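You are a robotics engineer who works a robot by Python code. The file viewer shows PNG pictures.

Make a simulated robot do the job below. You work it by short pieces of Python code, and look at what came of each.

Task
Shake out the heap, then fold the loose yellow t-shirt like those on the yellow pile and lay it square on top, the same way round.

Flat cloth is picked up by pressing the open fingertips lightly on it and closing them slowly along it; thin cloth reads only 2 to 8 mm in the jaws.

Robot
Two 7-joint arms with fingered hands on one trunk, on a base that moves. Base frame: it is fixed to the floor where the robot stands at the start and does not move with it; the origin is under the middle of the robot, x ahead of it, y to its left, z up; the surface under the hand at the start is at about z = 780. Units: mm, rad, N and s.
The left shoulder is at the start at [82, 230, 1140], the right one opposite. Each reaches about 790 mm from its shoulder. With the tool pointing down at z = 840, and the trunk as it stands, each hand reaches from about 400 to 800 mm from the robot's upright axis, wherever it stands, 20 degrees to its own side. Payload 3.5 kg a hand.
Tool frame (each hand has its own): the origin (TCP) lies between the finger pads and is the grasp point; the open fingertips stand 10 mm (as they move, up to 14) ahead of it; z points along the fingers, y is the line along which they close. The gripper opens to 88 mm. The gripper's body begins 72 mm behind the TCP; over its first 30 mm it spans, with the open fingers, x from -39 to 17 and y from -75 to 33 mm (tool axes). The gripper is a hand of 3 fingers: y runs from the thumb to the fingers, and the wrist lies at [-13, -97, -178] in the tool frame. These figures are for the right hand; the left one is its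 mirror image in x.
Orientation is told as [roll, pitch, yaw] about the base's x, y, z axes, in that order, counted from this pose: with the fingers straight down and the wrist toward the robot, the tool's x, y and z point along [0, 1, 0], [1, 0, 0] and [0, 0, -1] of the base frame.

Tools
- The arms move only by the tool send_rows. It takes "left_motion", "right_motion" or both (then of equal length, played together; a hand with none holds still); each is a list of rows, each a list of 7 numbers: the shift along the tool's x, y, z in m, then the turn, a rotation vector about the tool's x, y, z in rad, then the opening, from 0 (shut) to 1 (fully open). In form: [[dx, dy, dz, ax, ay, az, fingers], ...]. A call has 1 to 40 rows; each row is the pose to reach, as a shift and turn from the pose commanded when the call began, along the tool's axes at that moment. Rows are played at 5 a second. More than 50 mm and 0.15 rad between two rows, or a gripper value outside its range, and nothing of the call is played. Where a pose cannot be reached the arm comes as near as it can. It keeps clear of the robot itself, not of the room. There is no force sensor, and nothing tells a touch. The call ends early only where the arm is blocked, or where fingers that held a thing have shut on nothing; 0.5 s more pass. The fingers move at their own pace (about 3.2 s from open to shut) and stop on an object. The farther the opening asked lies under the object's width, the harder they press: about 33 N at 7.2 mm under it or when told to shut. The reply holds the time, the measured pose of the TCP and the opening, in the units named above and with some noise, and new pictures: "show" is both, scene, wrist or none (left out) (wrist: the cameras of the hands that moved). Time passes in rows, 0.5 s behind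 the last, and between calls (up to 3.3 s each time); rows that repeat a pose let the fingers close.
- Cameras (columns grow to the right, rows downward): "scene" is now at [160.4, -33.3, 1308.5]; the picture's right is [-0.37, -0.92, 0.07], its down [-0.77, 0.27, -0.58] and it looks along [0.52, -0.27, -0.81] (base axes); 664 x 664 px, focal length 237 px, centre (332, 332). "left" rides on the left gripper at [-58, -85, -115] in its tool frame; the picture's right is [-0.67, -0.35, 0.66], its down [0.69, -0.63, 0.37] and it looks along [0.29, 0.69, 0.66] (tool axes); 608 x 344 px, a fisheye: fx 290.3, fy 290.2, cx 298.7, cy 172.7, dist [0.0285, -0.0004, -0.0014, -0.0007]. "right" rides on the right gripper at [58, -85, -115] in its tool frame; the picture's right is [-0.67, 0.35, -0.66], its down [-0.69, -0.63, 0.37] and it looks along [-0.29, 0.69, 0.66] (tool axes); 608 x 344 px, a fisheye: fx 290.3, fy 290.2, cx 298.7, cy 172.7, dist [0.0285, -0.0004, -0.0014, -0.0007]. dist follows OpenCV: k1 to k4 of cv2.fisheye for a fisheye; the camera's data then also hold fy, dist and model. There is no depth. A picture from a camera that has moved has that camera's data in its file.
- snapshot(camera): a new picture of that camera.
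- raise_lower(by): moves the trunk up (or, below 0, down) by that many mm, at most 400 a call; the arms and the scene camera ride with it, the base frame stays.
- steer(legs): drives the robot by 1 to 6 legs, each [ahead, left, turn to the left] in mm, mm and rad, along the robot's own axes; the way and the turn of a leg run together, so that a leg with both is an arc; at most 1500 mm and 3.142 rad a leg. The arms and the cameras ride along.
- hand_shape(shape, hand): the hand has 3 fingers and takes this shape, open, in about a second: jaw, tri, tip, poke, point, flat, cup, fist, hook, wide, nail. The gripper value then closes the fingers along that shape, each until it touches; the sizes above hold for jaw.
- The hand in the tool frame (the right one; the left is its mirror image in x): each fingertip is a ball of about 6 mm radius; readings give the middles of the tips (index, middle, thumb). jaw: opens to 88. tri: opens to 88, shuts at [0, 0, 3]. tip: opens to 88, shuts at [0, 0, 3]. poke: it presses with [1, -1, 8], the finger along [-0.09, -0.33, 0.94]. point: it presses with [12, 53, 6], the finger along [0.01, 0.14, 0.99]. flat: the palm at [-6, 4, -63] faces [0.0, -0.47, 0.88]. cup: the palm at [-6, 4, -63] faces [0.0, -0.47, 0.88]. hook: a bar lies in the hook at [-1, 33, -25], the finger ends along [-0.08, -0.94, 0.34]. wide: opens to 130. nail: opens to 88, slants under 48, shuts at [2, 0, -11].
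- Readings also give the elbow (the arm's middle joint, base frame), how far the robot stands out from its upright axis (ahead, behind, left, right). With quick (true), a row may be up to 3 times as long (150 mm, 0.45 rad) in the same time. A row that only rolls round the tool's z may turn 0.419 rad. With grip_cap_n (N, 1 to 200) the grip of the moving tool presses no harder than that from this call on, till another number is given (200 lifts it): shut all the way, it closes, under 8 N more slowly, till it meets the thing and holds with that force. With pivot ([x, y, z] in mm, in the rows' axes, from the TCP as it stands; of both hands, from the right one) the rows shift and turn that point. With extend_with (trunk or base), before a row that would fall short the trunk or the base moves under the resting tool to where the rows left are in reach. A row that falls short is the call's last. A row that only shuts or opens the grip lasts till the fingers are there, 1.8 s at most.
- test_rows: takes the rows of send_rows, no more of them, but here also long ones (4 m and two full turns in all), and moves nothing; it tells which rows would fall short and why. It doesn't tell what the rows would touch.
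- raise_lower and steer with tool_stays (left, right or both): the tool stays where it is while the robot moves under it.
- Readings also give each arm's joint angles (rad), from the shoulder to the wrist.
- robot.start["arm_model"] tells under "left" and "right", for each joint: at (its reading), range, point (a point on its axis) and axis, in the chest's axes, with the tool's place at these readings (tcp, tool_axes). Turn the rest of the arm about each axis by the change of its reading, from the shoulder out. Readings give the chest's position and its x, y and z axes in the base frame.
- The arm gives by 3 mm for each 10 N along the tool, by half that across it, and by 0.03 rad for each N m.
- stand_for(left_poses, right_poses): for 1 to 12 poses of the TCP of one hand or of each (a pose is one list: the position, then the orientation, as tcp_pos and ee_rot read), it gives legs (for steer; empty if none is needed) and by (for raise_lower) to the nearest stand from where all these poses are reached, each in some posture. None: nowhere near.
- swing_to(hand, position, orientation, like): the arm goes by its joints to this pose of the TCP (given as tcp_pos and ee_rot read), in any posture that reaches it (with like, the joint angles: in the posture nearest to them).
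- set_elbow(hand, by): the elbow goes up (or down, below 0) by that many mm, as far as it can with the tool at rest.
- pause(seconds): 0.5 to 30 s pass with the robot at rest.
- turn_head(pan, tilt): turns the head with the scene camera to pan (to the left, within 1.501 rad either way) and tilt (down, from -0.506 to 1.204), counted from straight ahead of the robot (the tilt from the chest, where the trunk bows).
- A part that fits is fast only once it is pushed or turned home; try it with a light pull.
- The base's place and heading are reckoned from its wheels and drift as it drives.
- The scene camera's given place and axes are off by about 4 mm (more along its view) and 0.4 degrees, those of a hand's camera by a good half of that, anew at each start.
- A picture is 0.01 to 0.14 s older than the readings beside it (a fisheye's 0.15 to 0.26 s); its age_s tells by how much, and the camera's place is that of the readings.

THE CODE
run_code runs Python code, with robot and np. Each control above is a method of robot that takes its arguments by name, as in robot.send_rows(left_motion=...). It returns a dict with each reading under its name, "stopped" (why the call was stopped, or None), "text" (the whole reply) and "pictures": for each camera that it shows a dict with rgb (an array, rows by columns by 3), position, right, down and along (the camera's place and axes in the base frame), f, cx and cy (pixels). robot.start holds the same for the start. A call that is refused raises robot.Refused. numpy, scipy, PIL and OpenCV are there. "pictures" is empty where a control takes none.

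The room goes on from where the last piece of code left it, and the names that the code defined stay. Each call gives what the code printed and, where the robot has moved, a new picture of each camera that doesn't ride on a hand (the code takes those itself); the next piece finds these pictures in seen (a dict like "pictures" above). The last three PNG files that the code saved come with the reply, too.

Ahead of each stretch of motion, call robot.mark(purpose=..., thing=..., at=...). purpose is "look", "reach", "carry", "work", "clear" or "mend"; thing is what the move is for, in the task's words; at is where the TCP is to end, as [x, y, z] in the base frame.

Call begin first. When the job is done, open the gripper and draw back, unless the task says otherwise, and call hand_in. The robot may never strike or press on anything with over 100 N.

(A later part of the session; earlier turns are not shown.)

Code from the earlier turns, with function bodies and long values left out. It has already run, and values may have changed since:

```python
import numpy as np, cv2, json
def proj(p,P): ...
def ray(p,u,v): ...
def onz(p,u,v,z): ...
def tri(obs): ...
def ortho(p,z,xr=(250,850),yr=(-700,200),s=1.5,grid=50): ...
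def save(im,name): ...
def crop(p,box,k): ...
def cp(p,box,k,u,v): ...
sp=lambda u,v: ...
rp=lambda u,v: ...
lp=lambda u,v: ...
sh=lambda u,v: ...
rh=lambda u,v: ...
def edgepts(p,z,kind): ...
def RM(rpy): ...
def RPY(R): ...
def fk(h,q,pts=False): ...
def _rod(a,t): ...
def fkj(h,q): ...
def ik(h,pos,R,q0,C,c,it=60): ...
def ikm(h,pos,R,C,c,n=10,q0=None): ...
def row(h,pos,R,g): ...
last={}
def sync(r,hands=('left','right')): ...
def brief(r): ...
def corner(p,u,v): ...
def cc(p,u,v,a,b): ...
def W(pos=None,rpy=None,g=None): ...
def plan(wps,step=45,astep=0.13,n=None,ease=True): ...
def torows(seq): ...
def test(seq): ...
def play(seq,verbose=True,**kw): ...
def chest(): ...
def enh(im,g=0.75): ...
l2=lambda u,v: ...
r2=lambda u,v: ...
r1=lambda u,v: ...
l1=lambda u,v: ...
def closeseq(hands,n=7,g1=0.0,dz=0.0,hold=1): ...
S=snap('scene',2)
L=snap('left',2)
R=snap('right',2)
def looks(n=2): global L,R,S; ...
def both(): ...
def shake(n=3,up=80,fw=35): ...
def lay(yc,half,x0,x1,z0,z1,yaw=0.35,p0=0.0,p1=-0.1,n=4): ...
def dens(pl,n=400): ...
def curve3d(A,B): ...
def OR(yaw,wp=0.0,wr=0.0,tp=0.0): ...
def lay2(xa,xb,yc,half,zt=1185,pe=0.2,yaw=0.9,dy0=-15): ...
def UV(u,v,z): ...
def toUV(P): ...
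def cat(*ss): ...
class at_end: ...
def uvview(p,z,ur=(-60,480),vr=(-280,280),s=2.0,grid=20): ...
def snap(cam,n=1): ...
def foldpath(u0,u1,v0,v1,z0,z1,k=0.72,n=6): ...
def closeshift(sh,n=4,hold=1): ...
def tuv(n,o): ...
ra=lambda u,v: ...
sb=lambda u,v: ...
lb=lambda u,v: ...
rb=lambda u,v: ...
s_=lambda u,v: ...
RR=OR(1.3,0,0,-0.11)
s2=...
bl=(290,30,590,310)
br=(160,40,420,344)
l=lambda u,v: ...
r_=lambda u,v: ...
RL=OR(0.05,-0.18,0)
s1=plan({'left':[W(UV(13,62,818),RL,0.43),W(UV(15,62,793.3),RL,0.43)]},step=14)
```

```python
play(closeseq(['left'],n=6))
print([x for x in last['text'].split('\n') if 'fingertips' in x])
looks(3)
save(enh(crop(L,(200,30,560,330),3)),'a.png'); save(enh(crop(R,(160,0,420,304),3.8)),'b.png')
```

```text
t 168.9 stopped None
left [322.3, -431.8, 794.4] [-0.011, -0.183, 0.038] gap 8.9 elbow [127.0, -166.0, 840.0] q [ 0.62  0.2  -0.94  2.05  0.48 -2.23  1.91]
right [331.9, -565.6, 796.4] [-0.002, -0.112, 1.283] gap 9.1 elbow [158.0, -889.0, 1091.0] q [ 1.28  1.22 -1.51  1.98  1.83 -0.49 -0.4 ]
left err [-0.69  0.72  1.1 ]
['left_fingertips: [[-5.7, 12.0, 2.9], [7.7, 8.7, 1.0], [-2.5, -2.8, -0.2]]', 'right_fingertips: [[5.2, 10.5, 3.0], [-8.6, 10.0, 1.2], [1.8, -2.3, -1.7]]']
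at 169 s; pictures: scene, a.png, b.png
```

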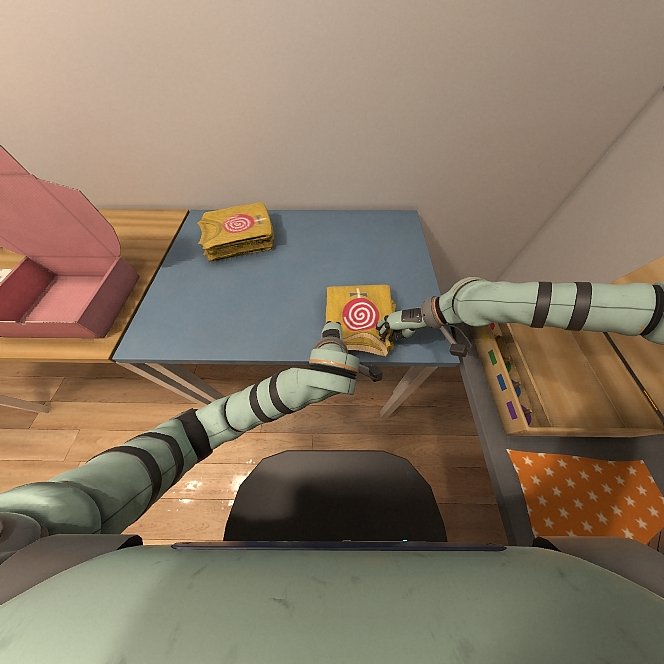

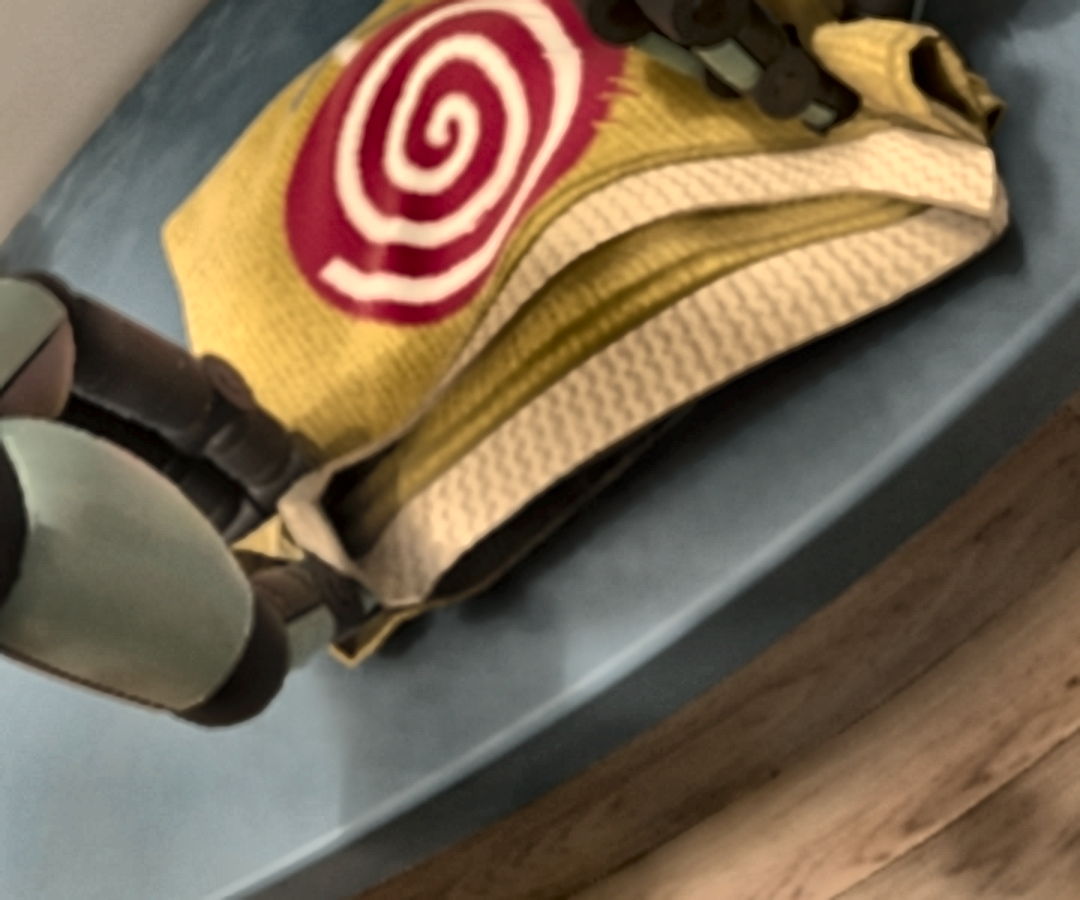

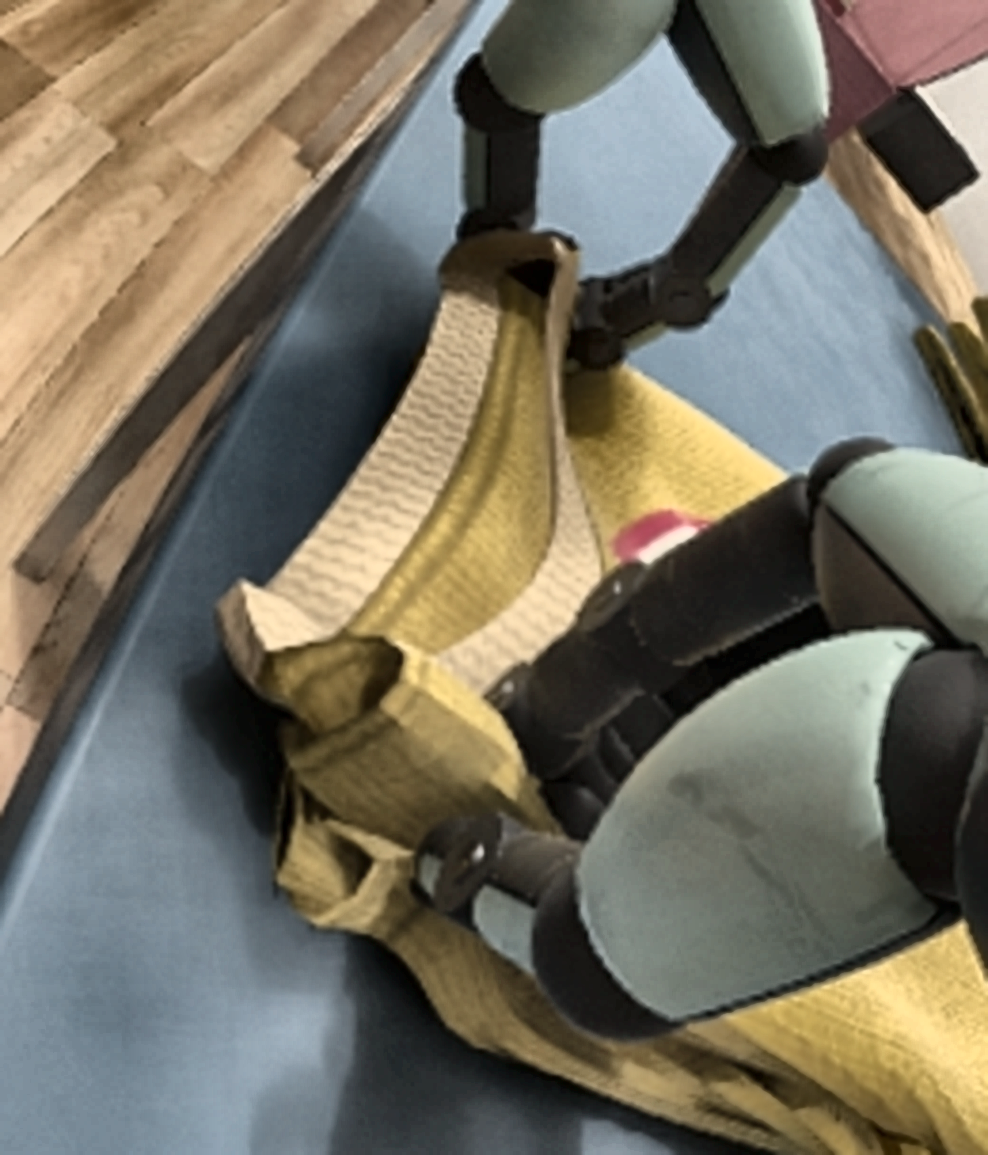

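```python
robot.mark(purpose='carry',thing='yellow t-shirt',at=UV(22,62,836).tolist())
s1=plan({'left':[W(UV(21,62,836),RL,0)],'right':[W(UV(31,-71,836),RR,0)]},step=14)
if test(s1):
    play(s1)
    looks(3)
    save(enh(crop(L,(200,0,608,344),2.7)),'a.png'); save(enh(crop(R,(130,0,450,344),3.3)),'b.png')
```

```text
TEST 4 rows: every row is in reach
left fingertips at the last pose, as now bent (base frame): [[341.0, -437.0, 835.0], [336.0, -421.0, 836.0], [326.0, -434.0, 837.0]]
right fingertips at the last pose, as now bent (base frame): [[335.0, -555.0, 834.0], [348.0, -559.0, 835.0], [334.0, -568.0, 837.0]]
t 170.4 stopped None
left [328.6, -432.4, 836.6] [-0.01, -0.181, 0.037] gap 2.7 elbow [129.0, -190.0, 841.0] q [ 0.63  0.12 -0.84  2.1   0.56 -2.39  1.86]
right [336.1, -565.9, 836.1] [0.0, -0.107, 1.283] gap 7.0 elbow [154.0, -893.0, 1113.0] q [ 1.35  1.27 -1.48  2.03  1.9  -0.57 -0.35]
left err [-0.38  0.21  0.6 ]
right err [-0.89 -0.15  0.1 ]
at 171 s; pictures: scene, a.png, b.png
```

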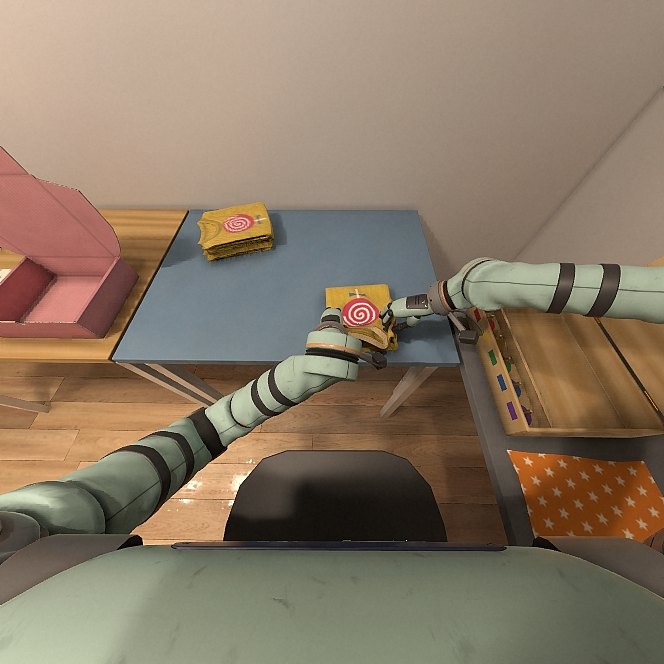

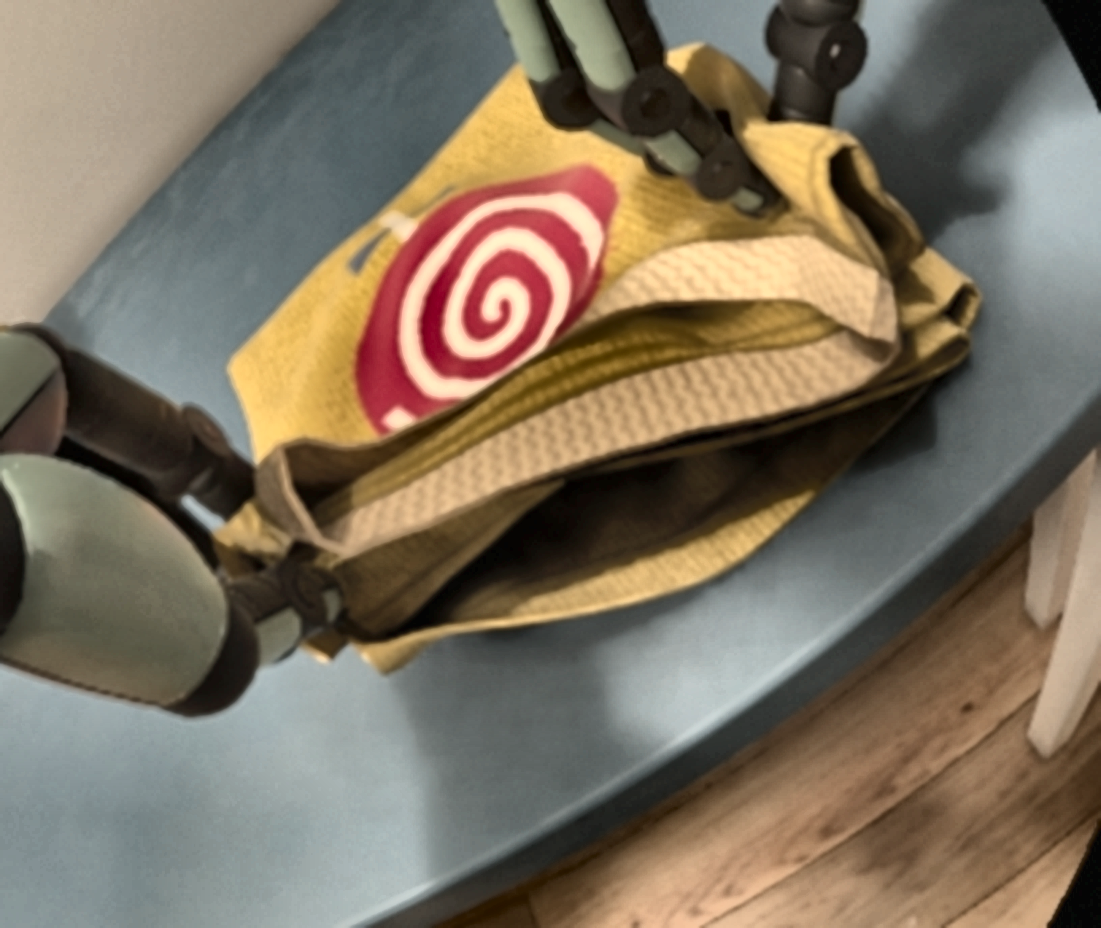

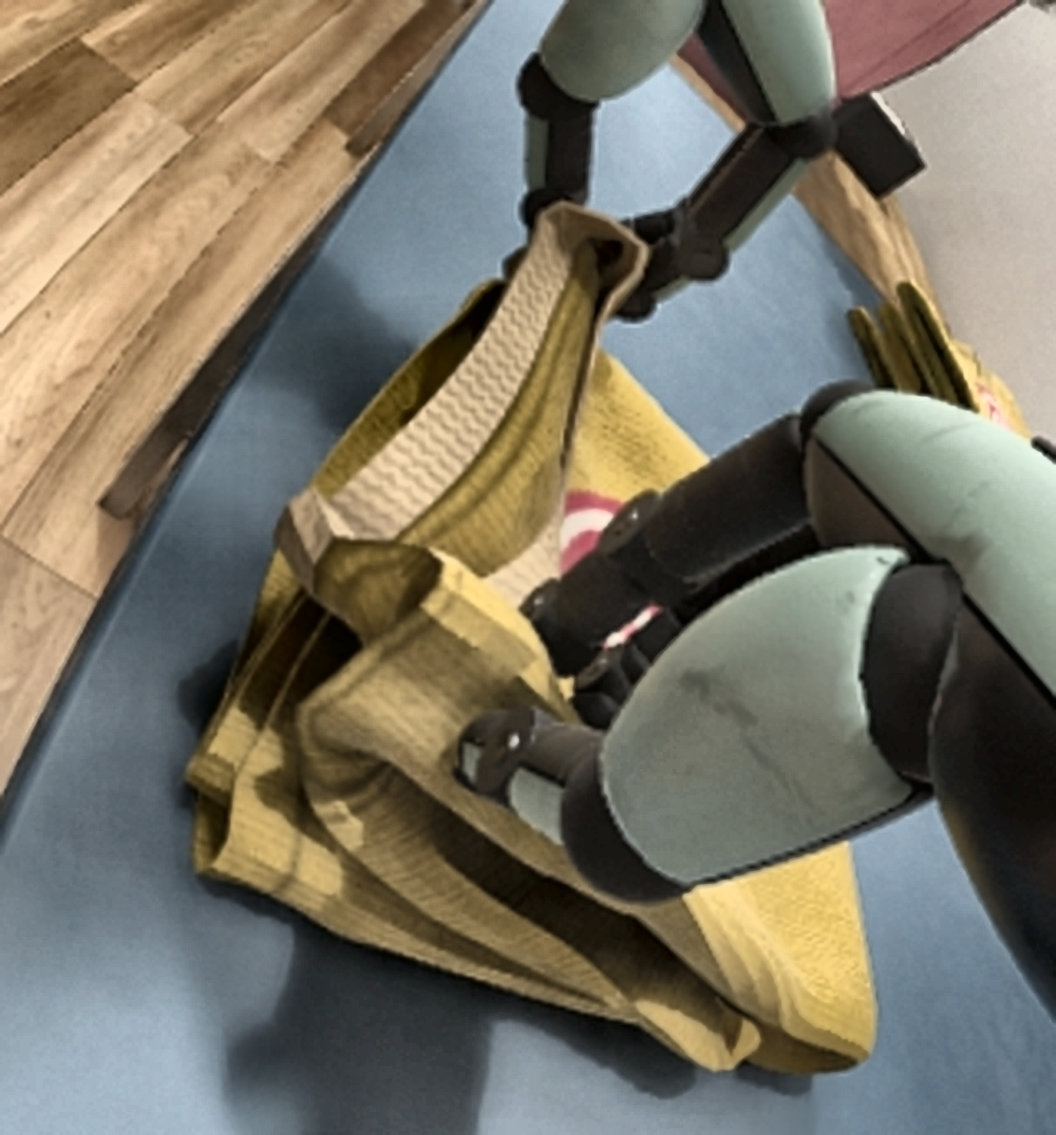

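```python
bl=(200,0,608,344); br=(130,0,450,344)
l=lambda u,v:cp(L,bl,2.7,u,v); r_=lambda u,v:cp(R,br,3.3,u,v)
tuv('hem R outer',[l(980,298),r_(203,872)])
tuv('hem R inner',[l(968,352),r_(190,778)])
tuv('collar R tip',[l(893,335),r_(300,492)])
tuv('shoulder R',[l(845,140),r_(440,570)])
tuv('hem L',[l(385,672),r_(492,283)])
for uv in [(203,875),(350,942),(500,985),(640,1028),(840,1075)]:
    p,u,v=r_(*uv); print(uv, np.round(toUV(onz(p,u,v,783)),1))
save(enh(crop(L,(440,40,600,200),6),0.55),'a.png'); save(enh(crop(R,(170,140,300,290),7),0.55),'b.png')
save(enh(uvview(S,800,(-60,260),(-140,140),3.2)),'c.png')
```

```text
hem R outer [  5.75 -90.89] 782 [array([-0.2, -0.2]), array([-0.3, -0. ])]
hem R inner [ -2.77 -76.42] 785 [array([-0.1, -0.1]), array([-0.1, -0. ])]
collar R tip [-16.84 -47.32] 833 [array([-0.5, -0.4]), array([-0.5, -0.1])]
shoulder R [  0.65 -62.51] 852 [array([-0.4, -0.3]), array([-0.4, -0. ])]
hem L [10.21 57.53] 822 [array([-4. , -3.8]), array([-3.5,  0. ])]
(203, 875) [  5.7 -91.7]
(350, 942) [ 38.  -92.8]
(500, 985) [ 75.7 -90.3]
(640, 1028) [120.1 -89.6]
(840, 1075) [211.9 -86.7]
at 171 s; pictures: a.png, b.png, c.png
```

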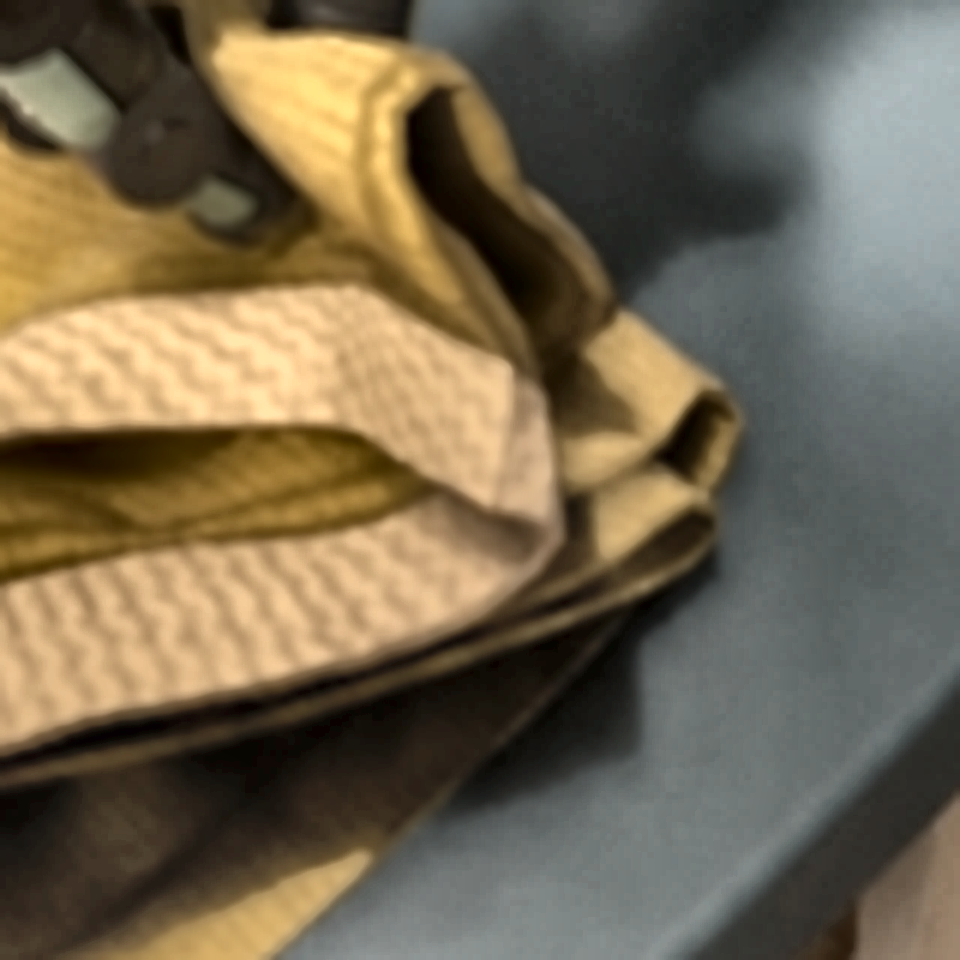

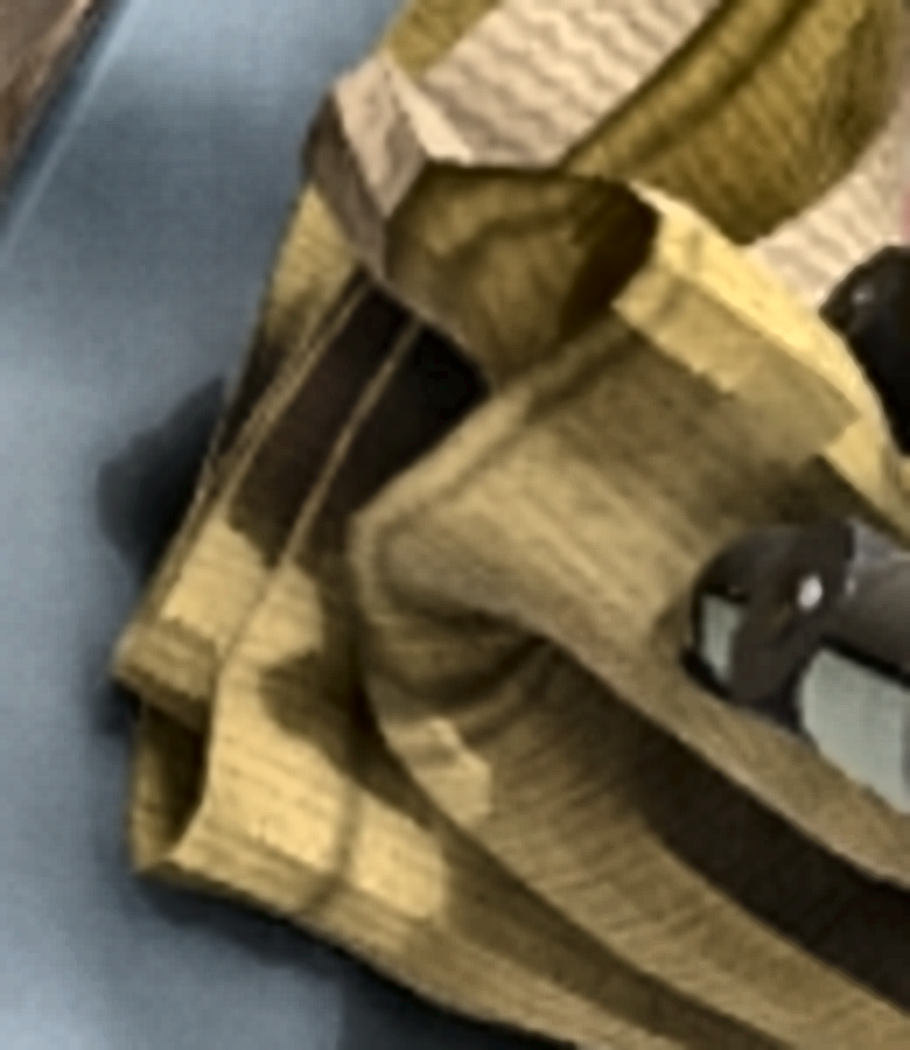

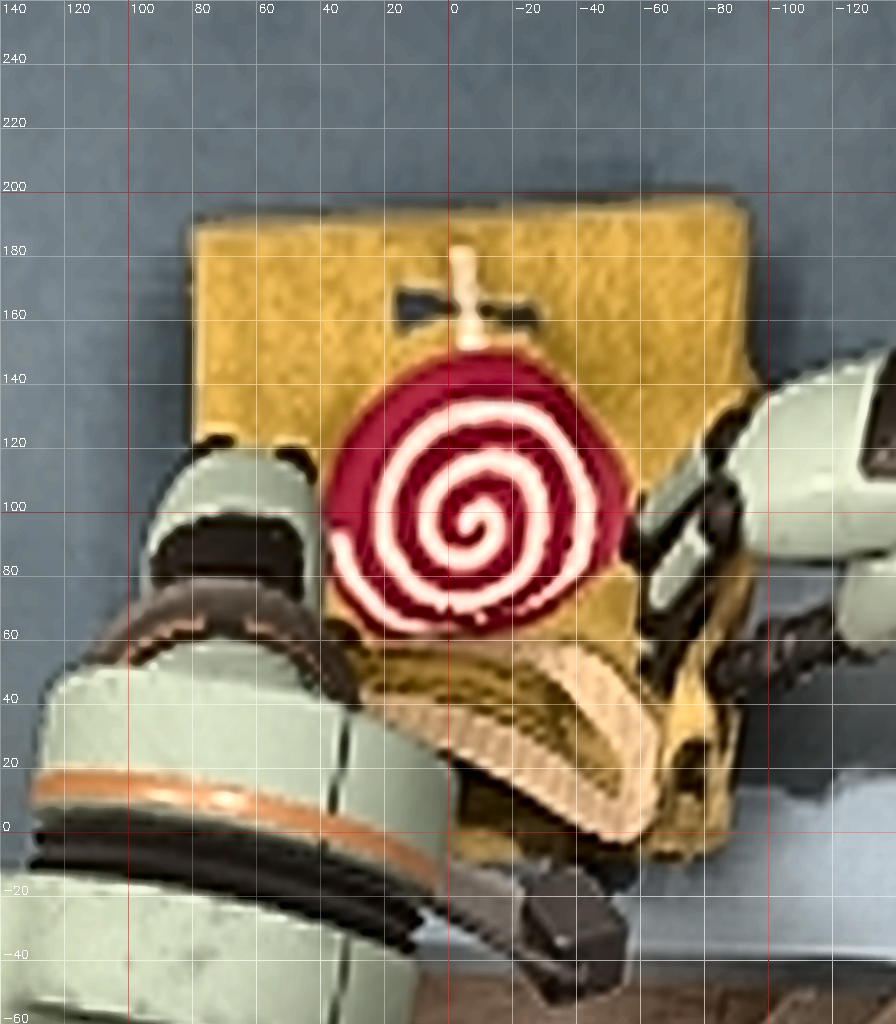

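```python
robot.mark(purpose='mend',thing='yellow t-shirt',at=UV(9,-64,836).tolist())
Rr=OR(1.3,0,0,-0.3); RR=OR(0.45,0,0.08,-0.2)
s1=plan({'right':[W(UV(28,-74,806),Rr,0)]},step=16)
with at_end(s1): s2=plan({'right':[W(UV(28,-74,807),Rr,0.43)]},n=4)
with at_end(cat(s1,s2)):
    s3=plan({'right':[W(UV(25,-84,836),OR(1.2,0,0,-0.3),0.43),W(UV(9,-66,840),RR,0.43)]},step=20,astep=0.14)
s=cat(s1,s2,s3)
if test(s):
    play(s)
    looks(3)
    bl=(330,0,608,270); br=(150,60,400,344)
    save(enh(crop(L,bl,4),0.6),'a.png'); save(enh(crop(R,br,4),0.6),'b.png')
```

```text
TEST 14 rows: every row is in reach
right fingertips at the last pose, as now bent (base frame): [[322.0, -552.0, 840.0], [327.0, -567.0, 839.0], [312.0, -560.0, 840.0]]
t 174.9 stopped None
left [328.7, -432.2, 836.1] [-0.011, -0.182, 0.038] gap 0.0 elbow [129.0, -189.0, 842.0] q [ 0.63  0.12 -0.84  2.1   0.55 -2.38  1.86]
right [314.9, -561.4, 840.2] [0.077, -0.236, 0.419] gap 36.9 elbow [94.0, -906.0, 1005.0] q [ 0.75  1.16 -0.94  2.42  0.68 -1.17  1.43]
right err [-0.17 -0.98  0.2 ]
at 175 s; pictures: scene, a.png, b.png
```

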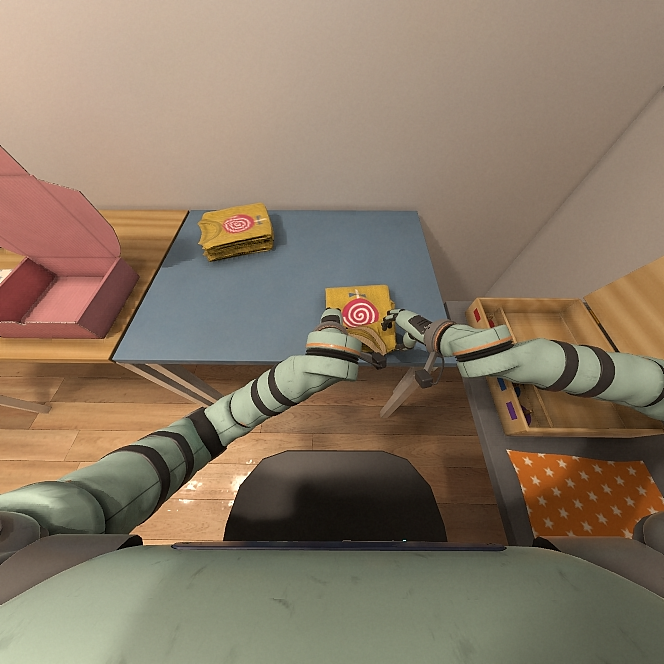

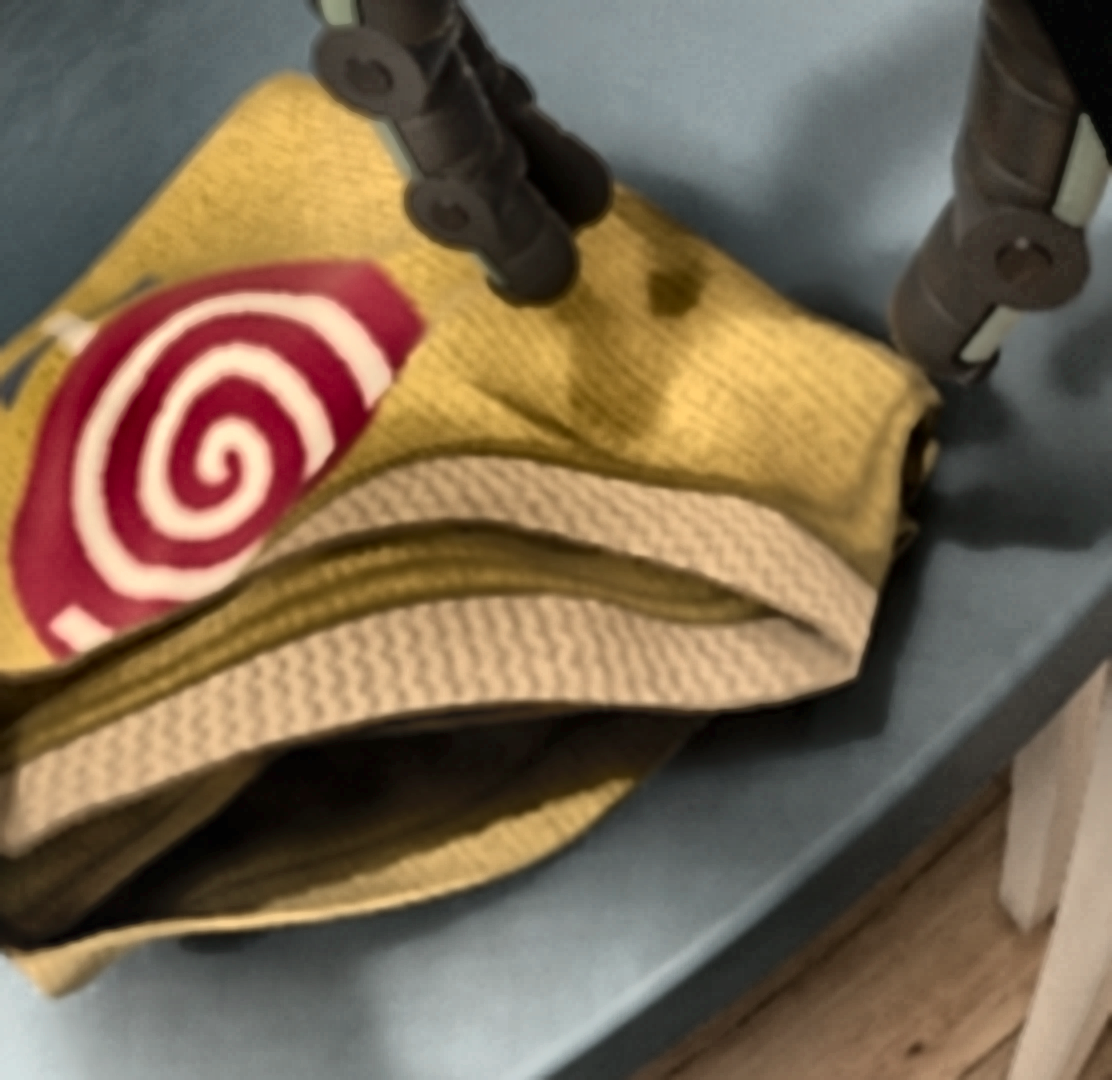

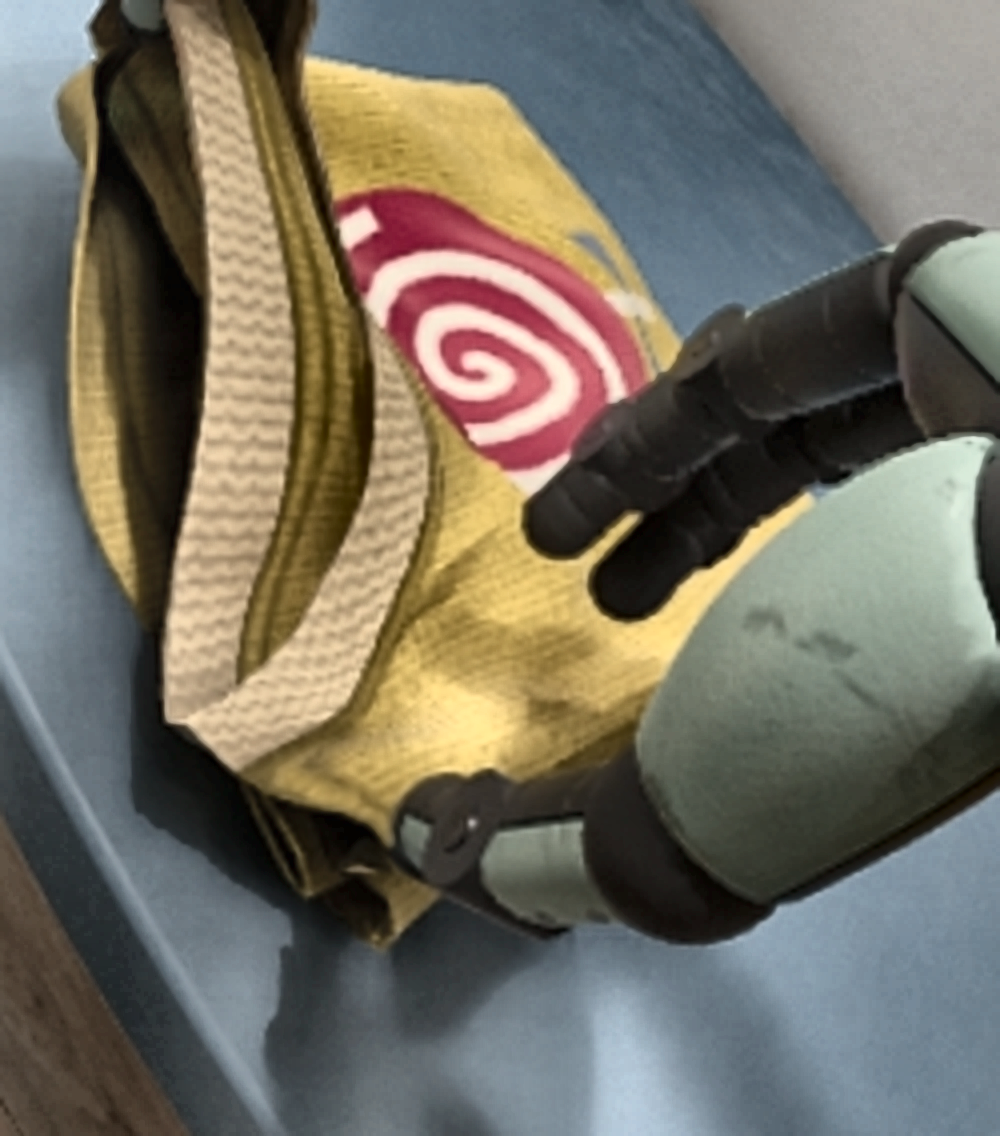

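```python
l=lambda u,v:cp(L,bl,4,u,v); r_=lambda u,v:cp(R,br,4,u,v)
tuv('collar R tip',[l(858,675),r_(170,720)])
tuv('collar R base',[l(880,595),r_(240,770)])
tuv('hem inner',[l(915,530),r_(305,892)])
tuv('hem outer',[l(938,450),r_(385,947)])
tuv('shoulder R',[l(938,400),r_(400,850)])
for uv,z in [((245,790),790),((245,790),795),((275,850),787),((140,615),782),((75,450),784)]:
    p,u,v=r_(*uv); print(uv,z, np.round(toUV(onz(p,u,v,z)),1))
for z in (803,808):
  for uv in [(290,795),(350,815)]:
    p,u,v=r_(*uv); print('top edge',uv,z, np.round(toUV(onz(p,u,v,z)),1))
```

```text
collar R tip [-22.78 -45.31] 807 [array([-0.3, -0.8]), array([-0.7,  0.1])]
collar R base [-16.81 -55.34] 806 [array([-0.5, -1.3]), array([-1.2,  0.2])]
hem inner [ -4.2  -74.73] 786 [array([-0.2, -0.6]), array([-0.5,  0.1])]
hem outer [  3.3  -89.08] 784 [array([-0.6, -1.4]), array([-1.3,  0.3])]
shoulder R [-10.66 -75.83] 817 [array([-0.8, -1.9]), array([-1.7,  0.4])]
(245, 790) 790 [ -5.4 -56.9]
(245, 790) 795 [ -9.1 -57.3]
(275, 850) 787 [ -4.7 -66.9]
(140, 615) 782 [  0.8 -23. ]
(75, 450) 784 [4.5 8. ]
top edge (290, 795) 803 [ -8.7 -61.7]
top edge (350, 815) 803 [ -1.5 -68.7]
top edge (290, 795) 808 [-12.6 -62. ]
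top edge (350, 815) 808 [ -5.6 -68.7]
at 175 s; pictures: none, as the robot has not moved
```

```python
robot.mark(purpose='mend',thing='yellow t-shirt',at=UV(10,-59,793).tolist())
s1=plan({'right':[W(UV(2,-61,822),RR,0.43),W(UV(5,-60,803),RR,0.43),W(UV(10,-59,792.8),RR,0.43)]},step=12)
if test(s1):
    play(s1)
    print([x for x in last['text'].split('\n') if 'fingertips' in x])
    looks(3)
    bl=(330,20,608,290); br=(130,40,400,344)
    save(enh(crop(L,bl,4),0.6),'a.png'); save(enh(crop(R,br,3.8),0.6),'b.png')
```

```text
TEST 5 rows: every row is in reach
right fingertips at the last pose, as now bent (base frame): [[336.0, -539.0, 796.0], [342.0, -552.0, 795.0], [294.0, -563.0, 785.0]]
t 176.4 stopped None
left [327.7, -432.2, 836.4] [-0.011, -0.183, 0.038] gap 0.0 elbow [130.0, -189.0, 840.0] q [ 0.64  0.12 -0.84  2.1   0.56 -2.38  1.86]
right [313.8, -553.6, 796.5] [0.075, -0.234, 0.422] gap 37.3 elbow [90.0, -896.0, 976.0] q [ 0.69  1.08 -1.01  2.33  0.53 -1.1   1.41]
right err [-2.37 -0.17  3.7 ]
['left_fingertips: [[-4.7, 13.3, 5.1], [8.3, -3.1, -2.0], [-4.2, 0.1, 0.6]]', 'right_fingertips: [[4.5, 24.8, 2.3], [-9.1, 24.8, 3.9], [-0.1, -24.7, 2.6]]']
at 177 s; pictures: scene, a.png, b.png
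```

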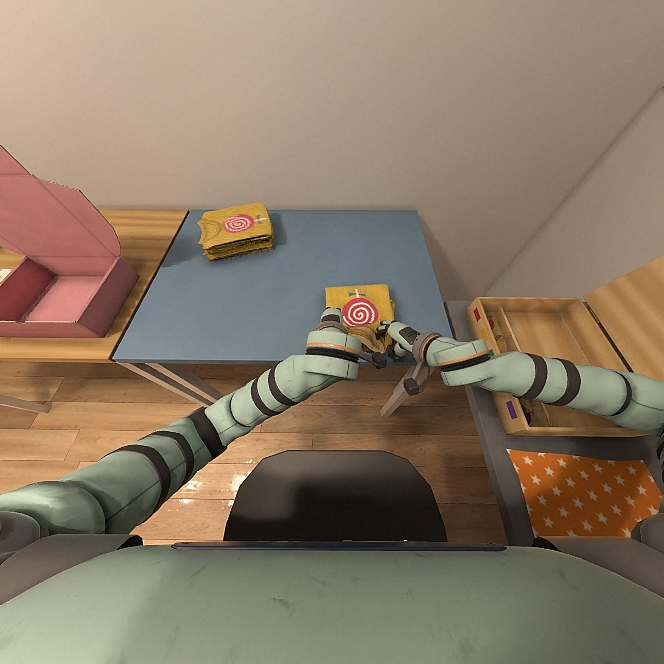

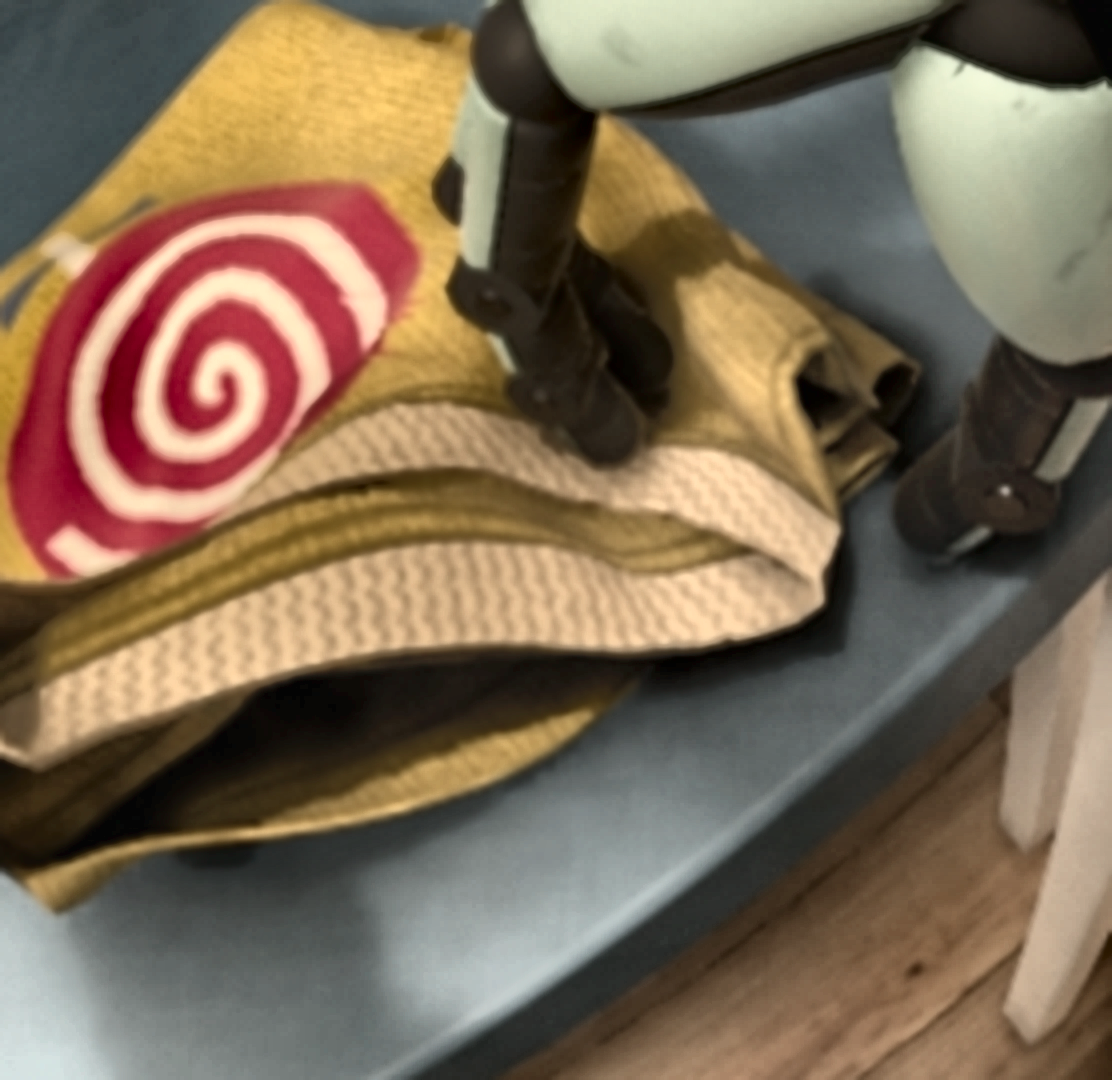

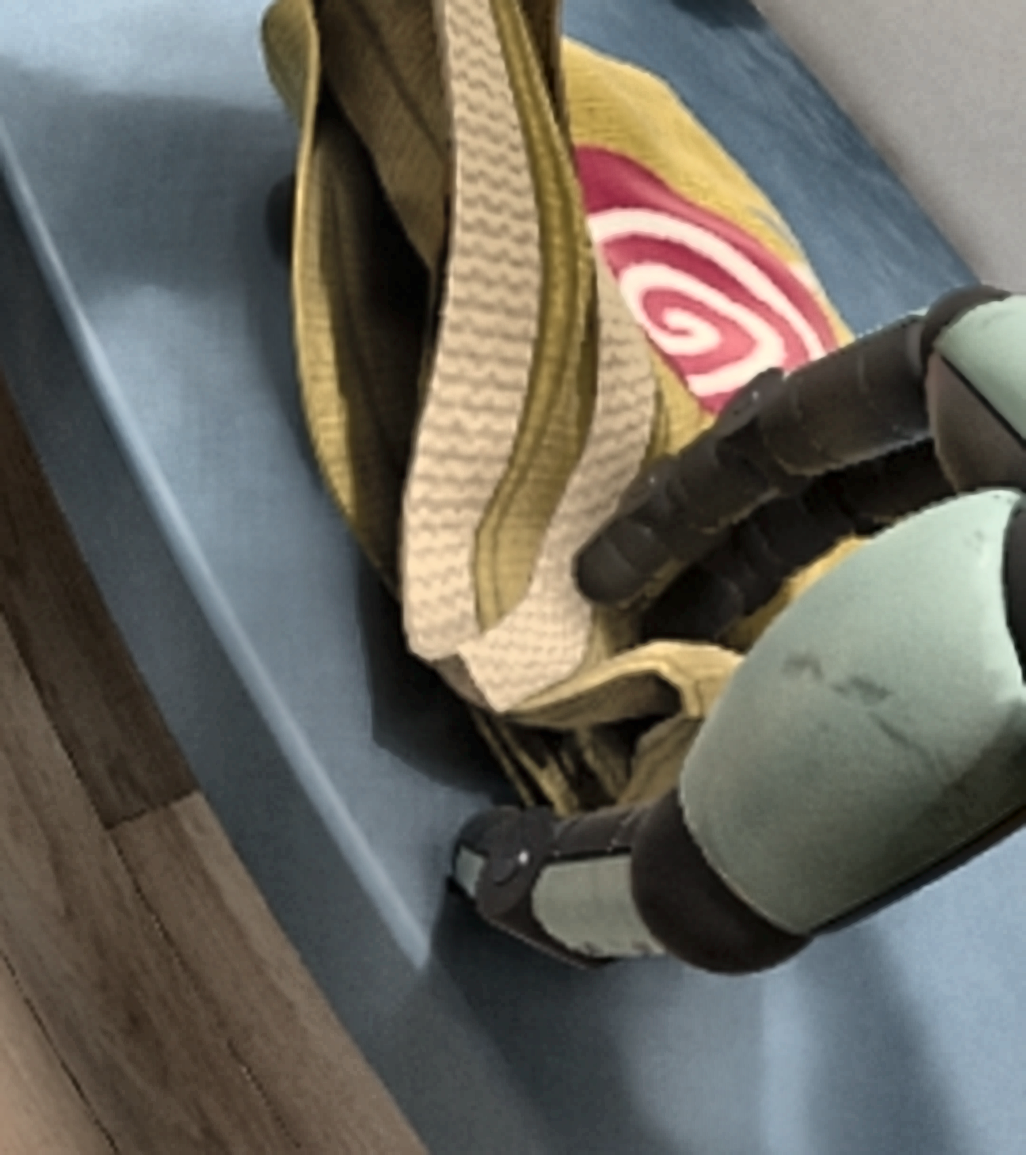

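```python
play(closeseq(['right'],n=6))
print([x for x in last['text'].split('\n') if 'fingertips' in x])
looks(3)
save(enh(crop(L,bl,4),0.6),'a.png'); save(enh(crop(R,br,3.8),0.6),'b.png')
```

```text
t 179.8 stopped None
left [328.4, -431.9, 836.2] [-0.011, -0.183, 0.038] gap 0.0 elbow [129.0, -190.0, 840.0] q [ 0.64  0.12 -0.84  2.1   0.56 -2.38  1.86]
right [315.6, -552.4, 795.0] [0.075, -0.243, 0.422] gap 10.4 elbow [89.0, -895.0, 974.0] q [ 0.68  1.07 -1.01  2.32  0.51 -1.1   1.41]
right err [-0.57  1.03  2.2 ]
['left_fingertips: [[-4.7, 13.3, 5.1], [8.3, -3.1, -2.0], [-4.2, 0.1, 0.6]]', 'right_fingertips: [[5.1, 8.8, 2.2], [-9.5, 13.1, 2.4], [-0.3, -0.1, -0.9]]']
at 180 s; pictures: scene, a.png, b.png
```

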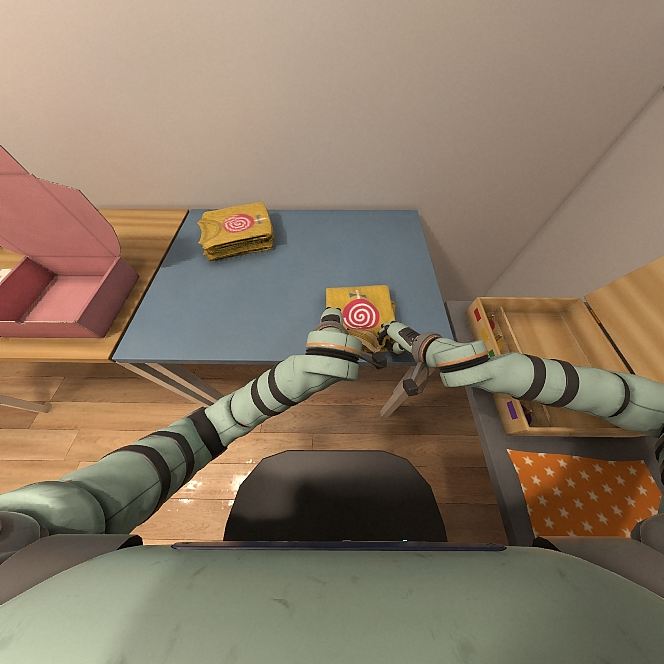

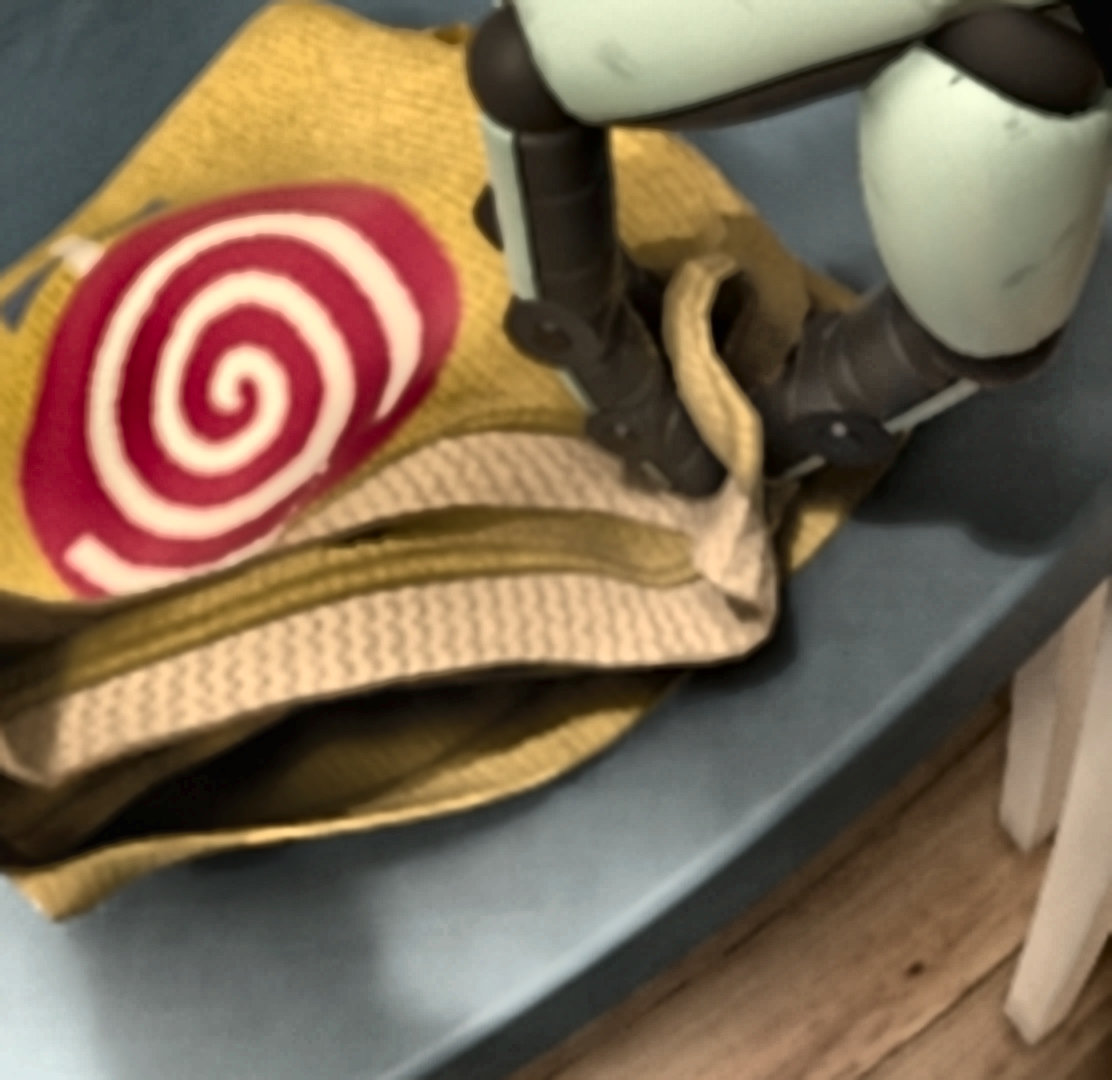

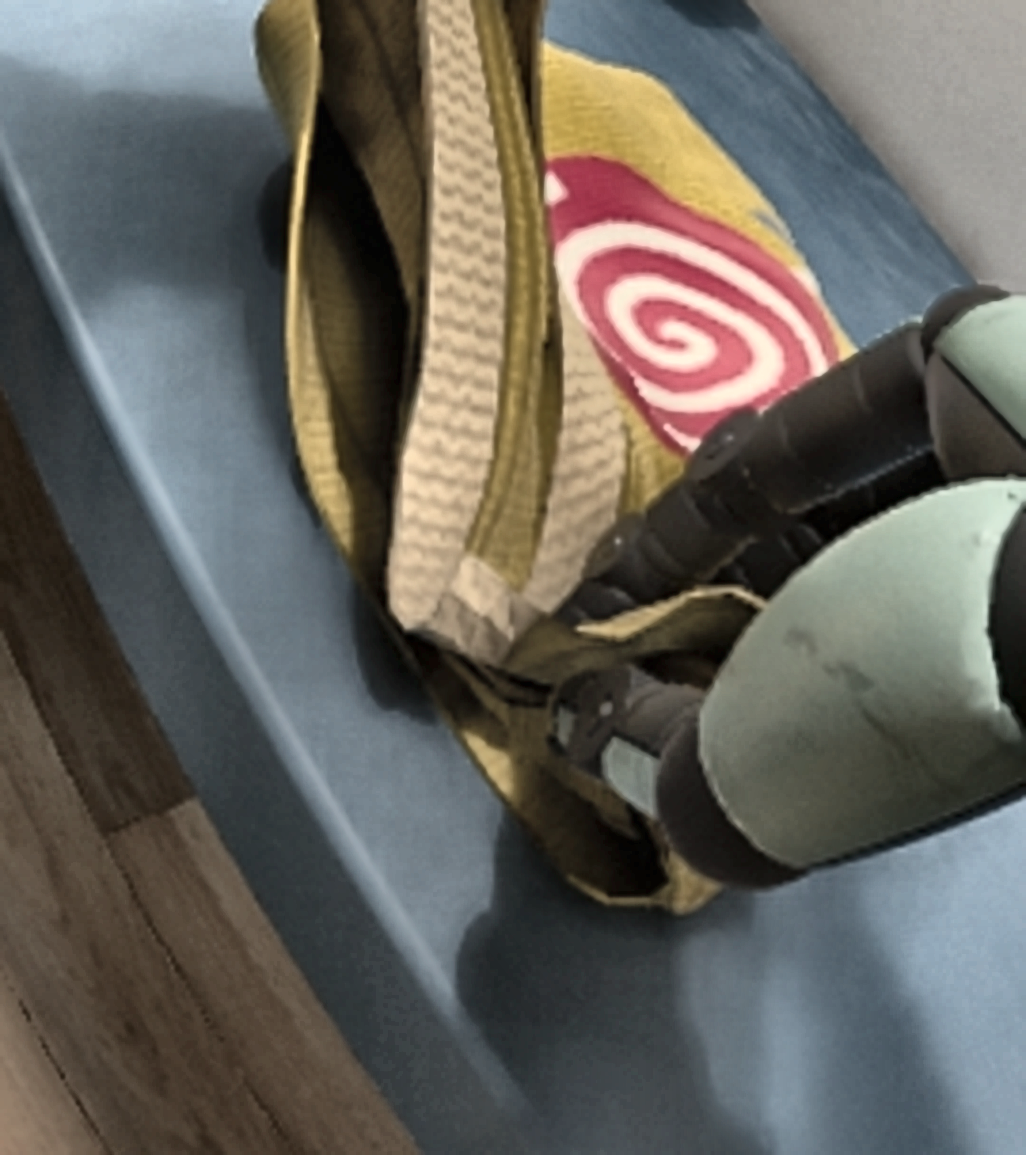

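```python
robot.mark(purpose='carry',thing='yellow t-shirt',at=UV(30,62,862).tolist())
s1=plan({'left':[W(UV(28,62,862),OR(0.0,-0.18,0),0)],'right':[W(UV(28,-60,862),RR,0)]},step=18)
if test(s1):
    play(s1)
    print([x for x in last['text'].split('\n') if 'fingertips' in x])
    looks(3)
    save(enh(crop(L,(200,0,608,344),2.7),0.6),'a.png'); save(enh(crop(R,(100,0,450,344),3.1),0.6),'b.png')
```

```text
TEST 4 rows: every row is in reach
left fingertips at the last pose, as now bent (base frame): [[349.0, -438.0, 860.0], [332.0, -423.0, 864.0], [335.0, -437.0, 862.0]]
right fingertips at the last pose, as now bent (base frame): [[340.0, -547.0, 862.0], [350.0, -559.0, 862.0], [334.0, -556.0, 863.0]]
t 181.1 stopped None
left [335.9, -432.5, 862.7] [0.0, -0.18, -0.014] gap 0.0 elbow [136.0, -202.0, 845.0] q [ 0.66  0.08 -0.76  2.13  0.62 -2.44  1.78]
right [333.8, -554.3, 861.9] [0.075, -0.236, 0.42] gap 7.2 elbow [114.0, -900.0, 1016.0] q [ 0.85  1.15 -0.93  2.39  0.8  -1.2   1.42]
left err [-0.08  0.22  0.7 ]
right err [-0.35  0.4  -0.1 ]
['left_fingertips: [[-4.7, 13.3, 5.1], [8.3, -3.1, -2.0], [-4.2, 0.1, 0.6]]', 'right_fingertips: [[5.9, 7.9, 2.4], [-9.2, 12.0, 3.6], [-0.3, -0.1, -0.9]]']
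at 181 s; pictures: scene, a.png, b.png
```

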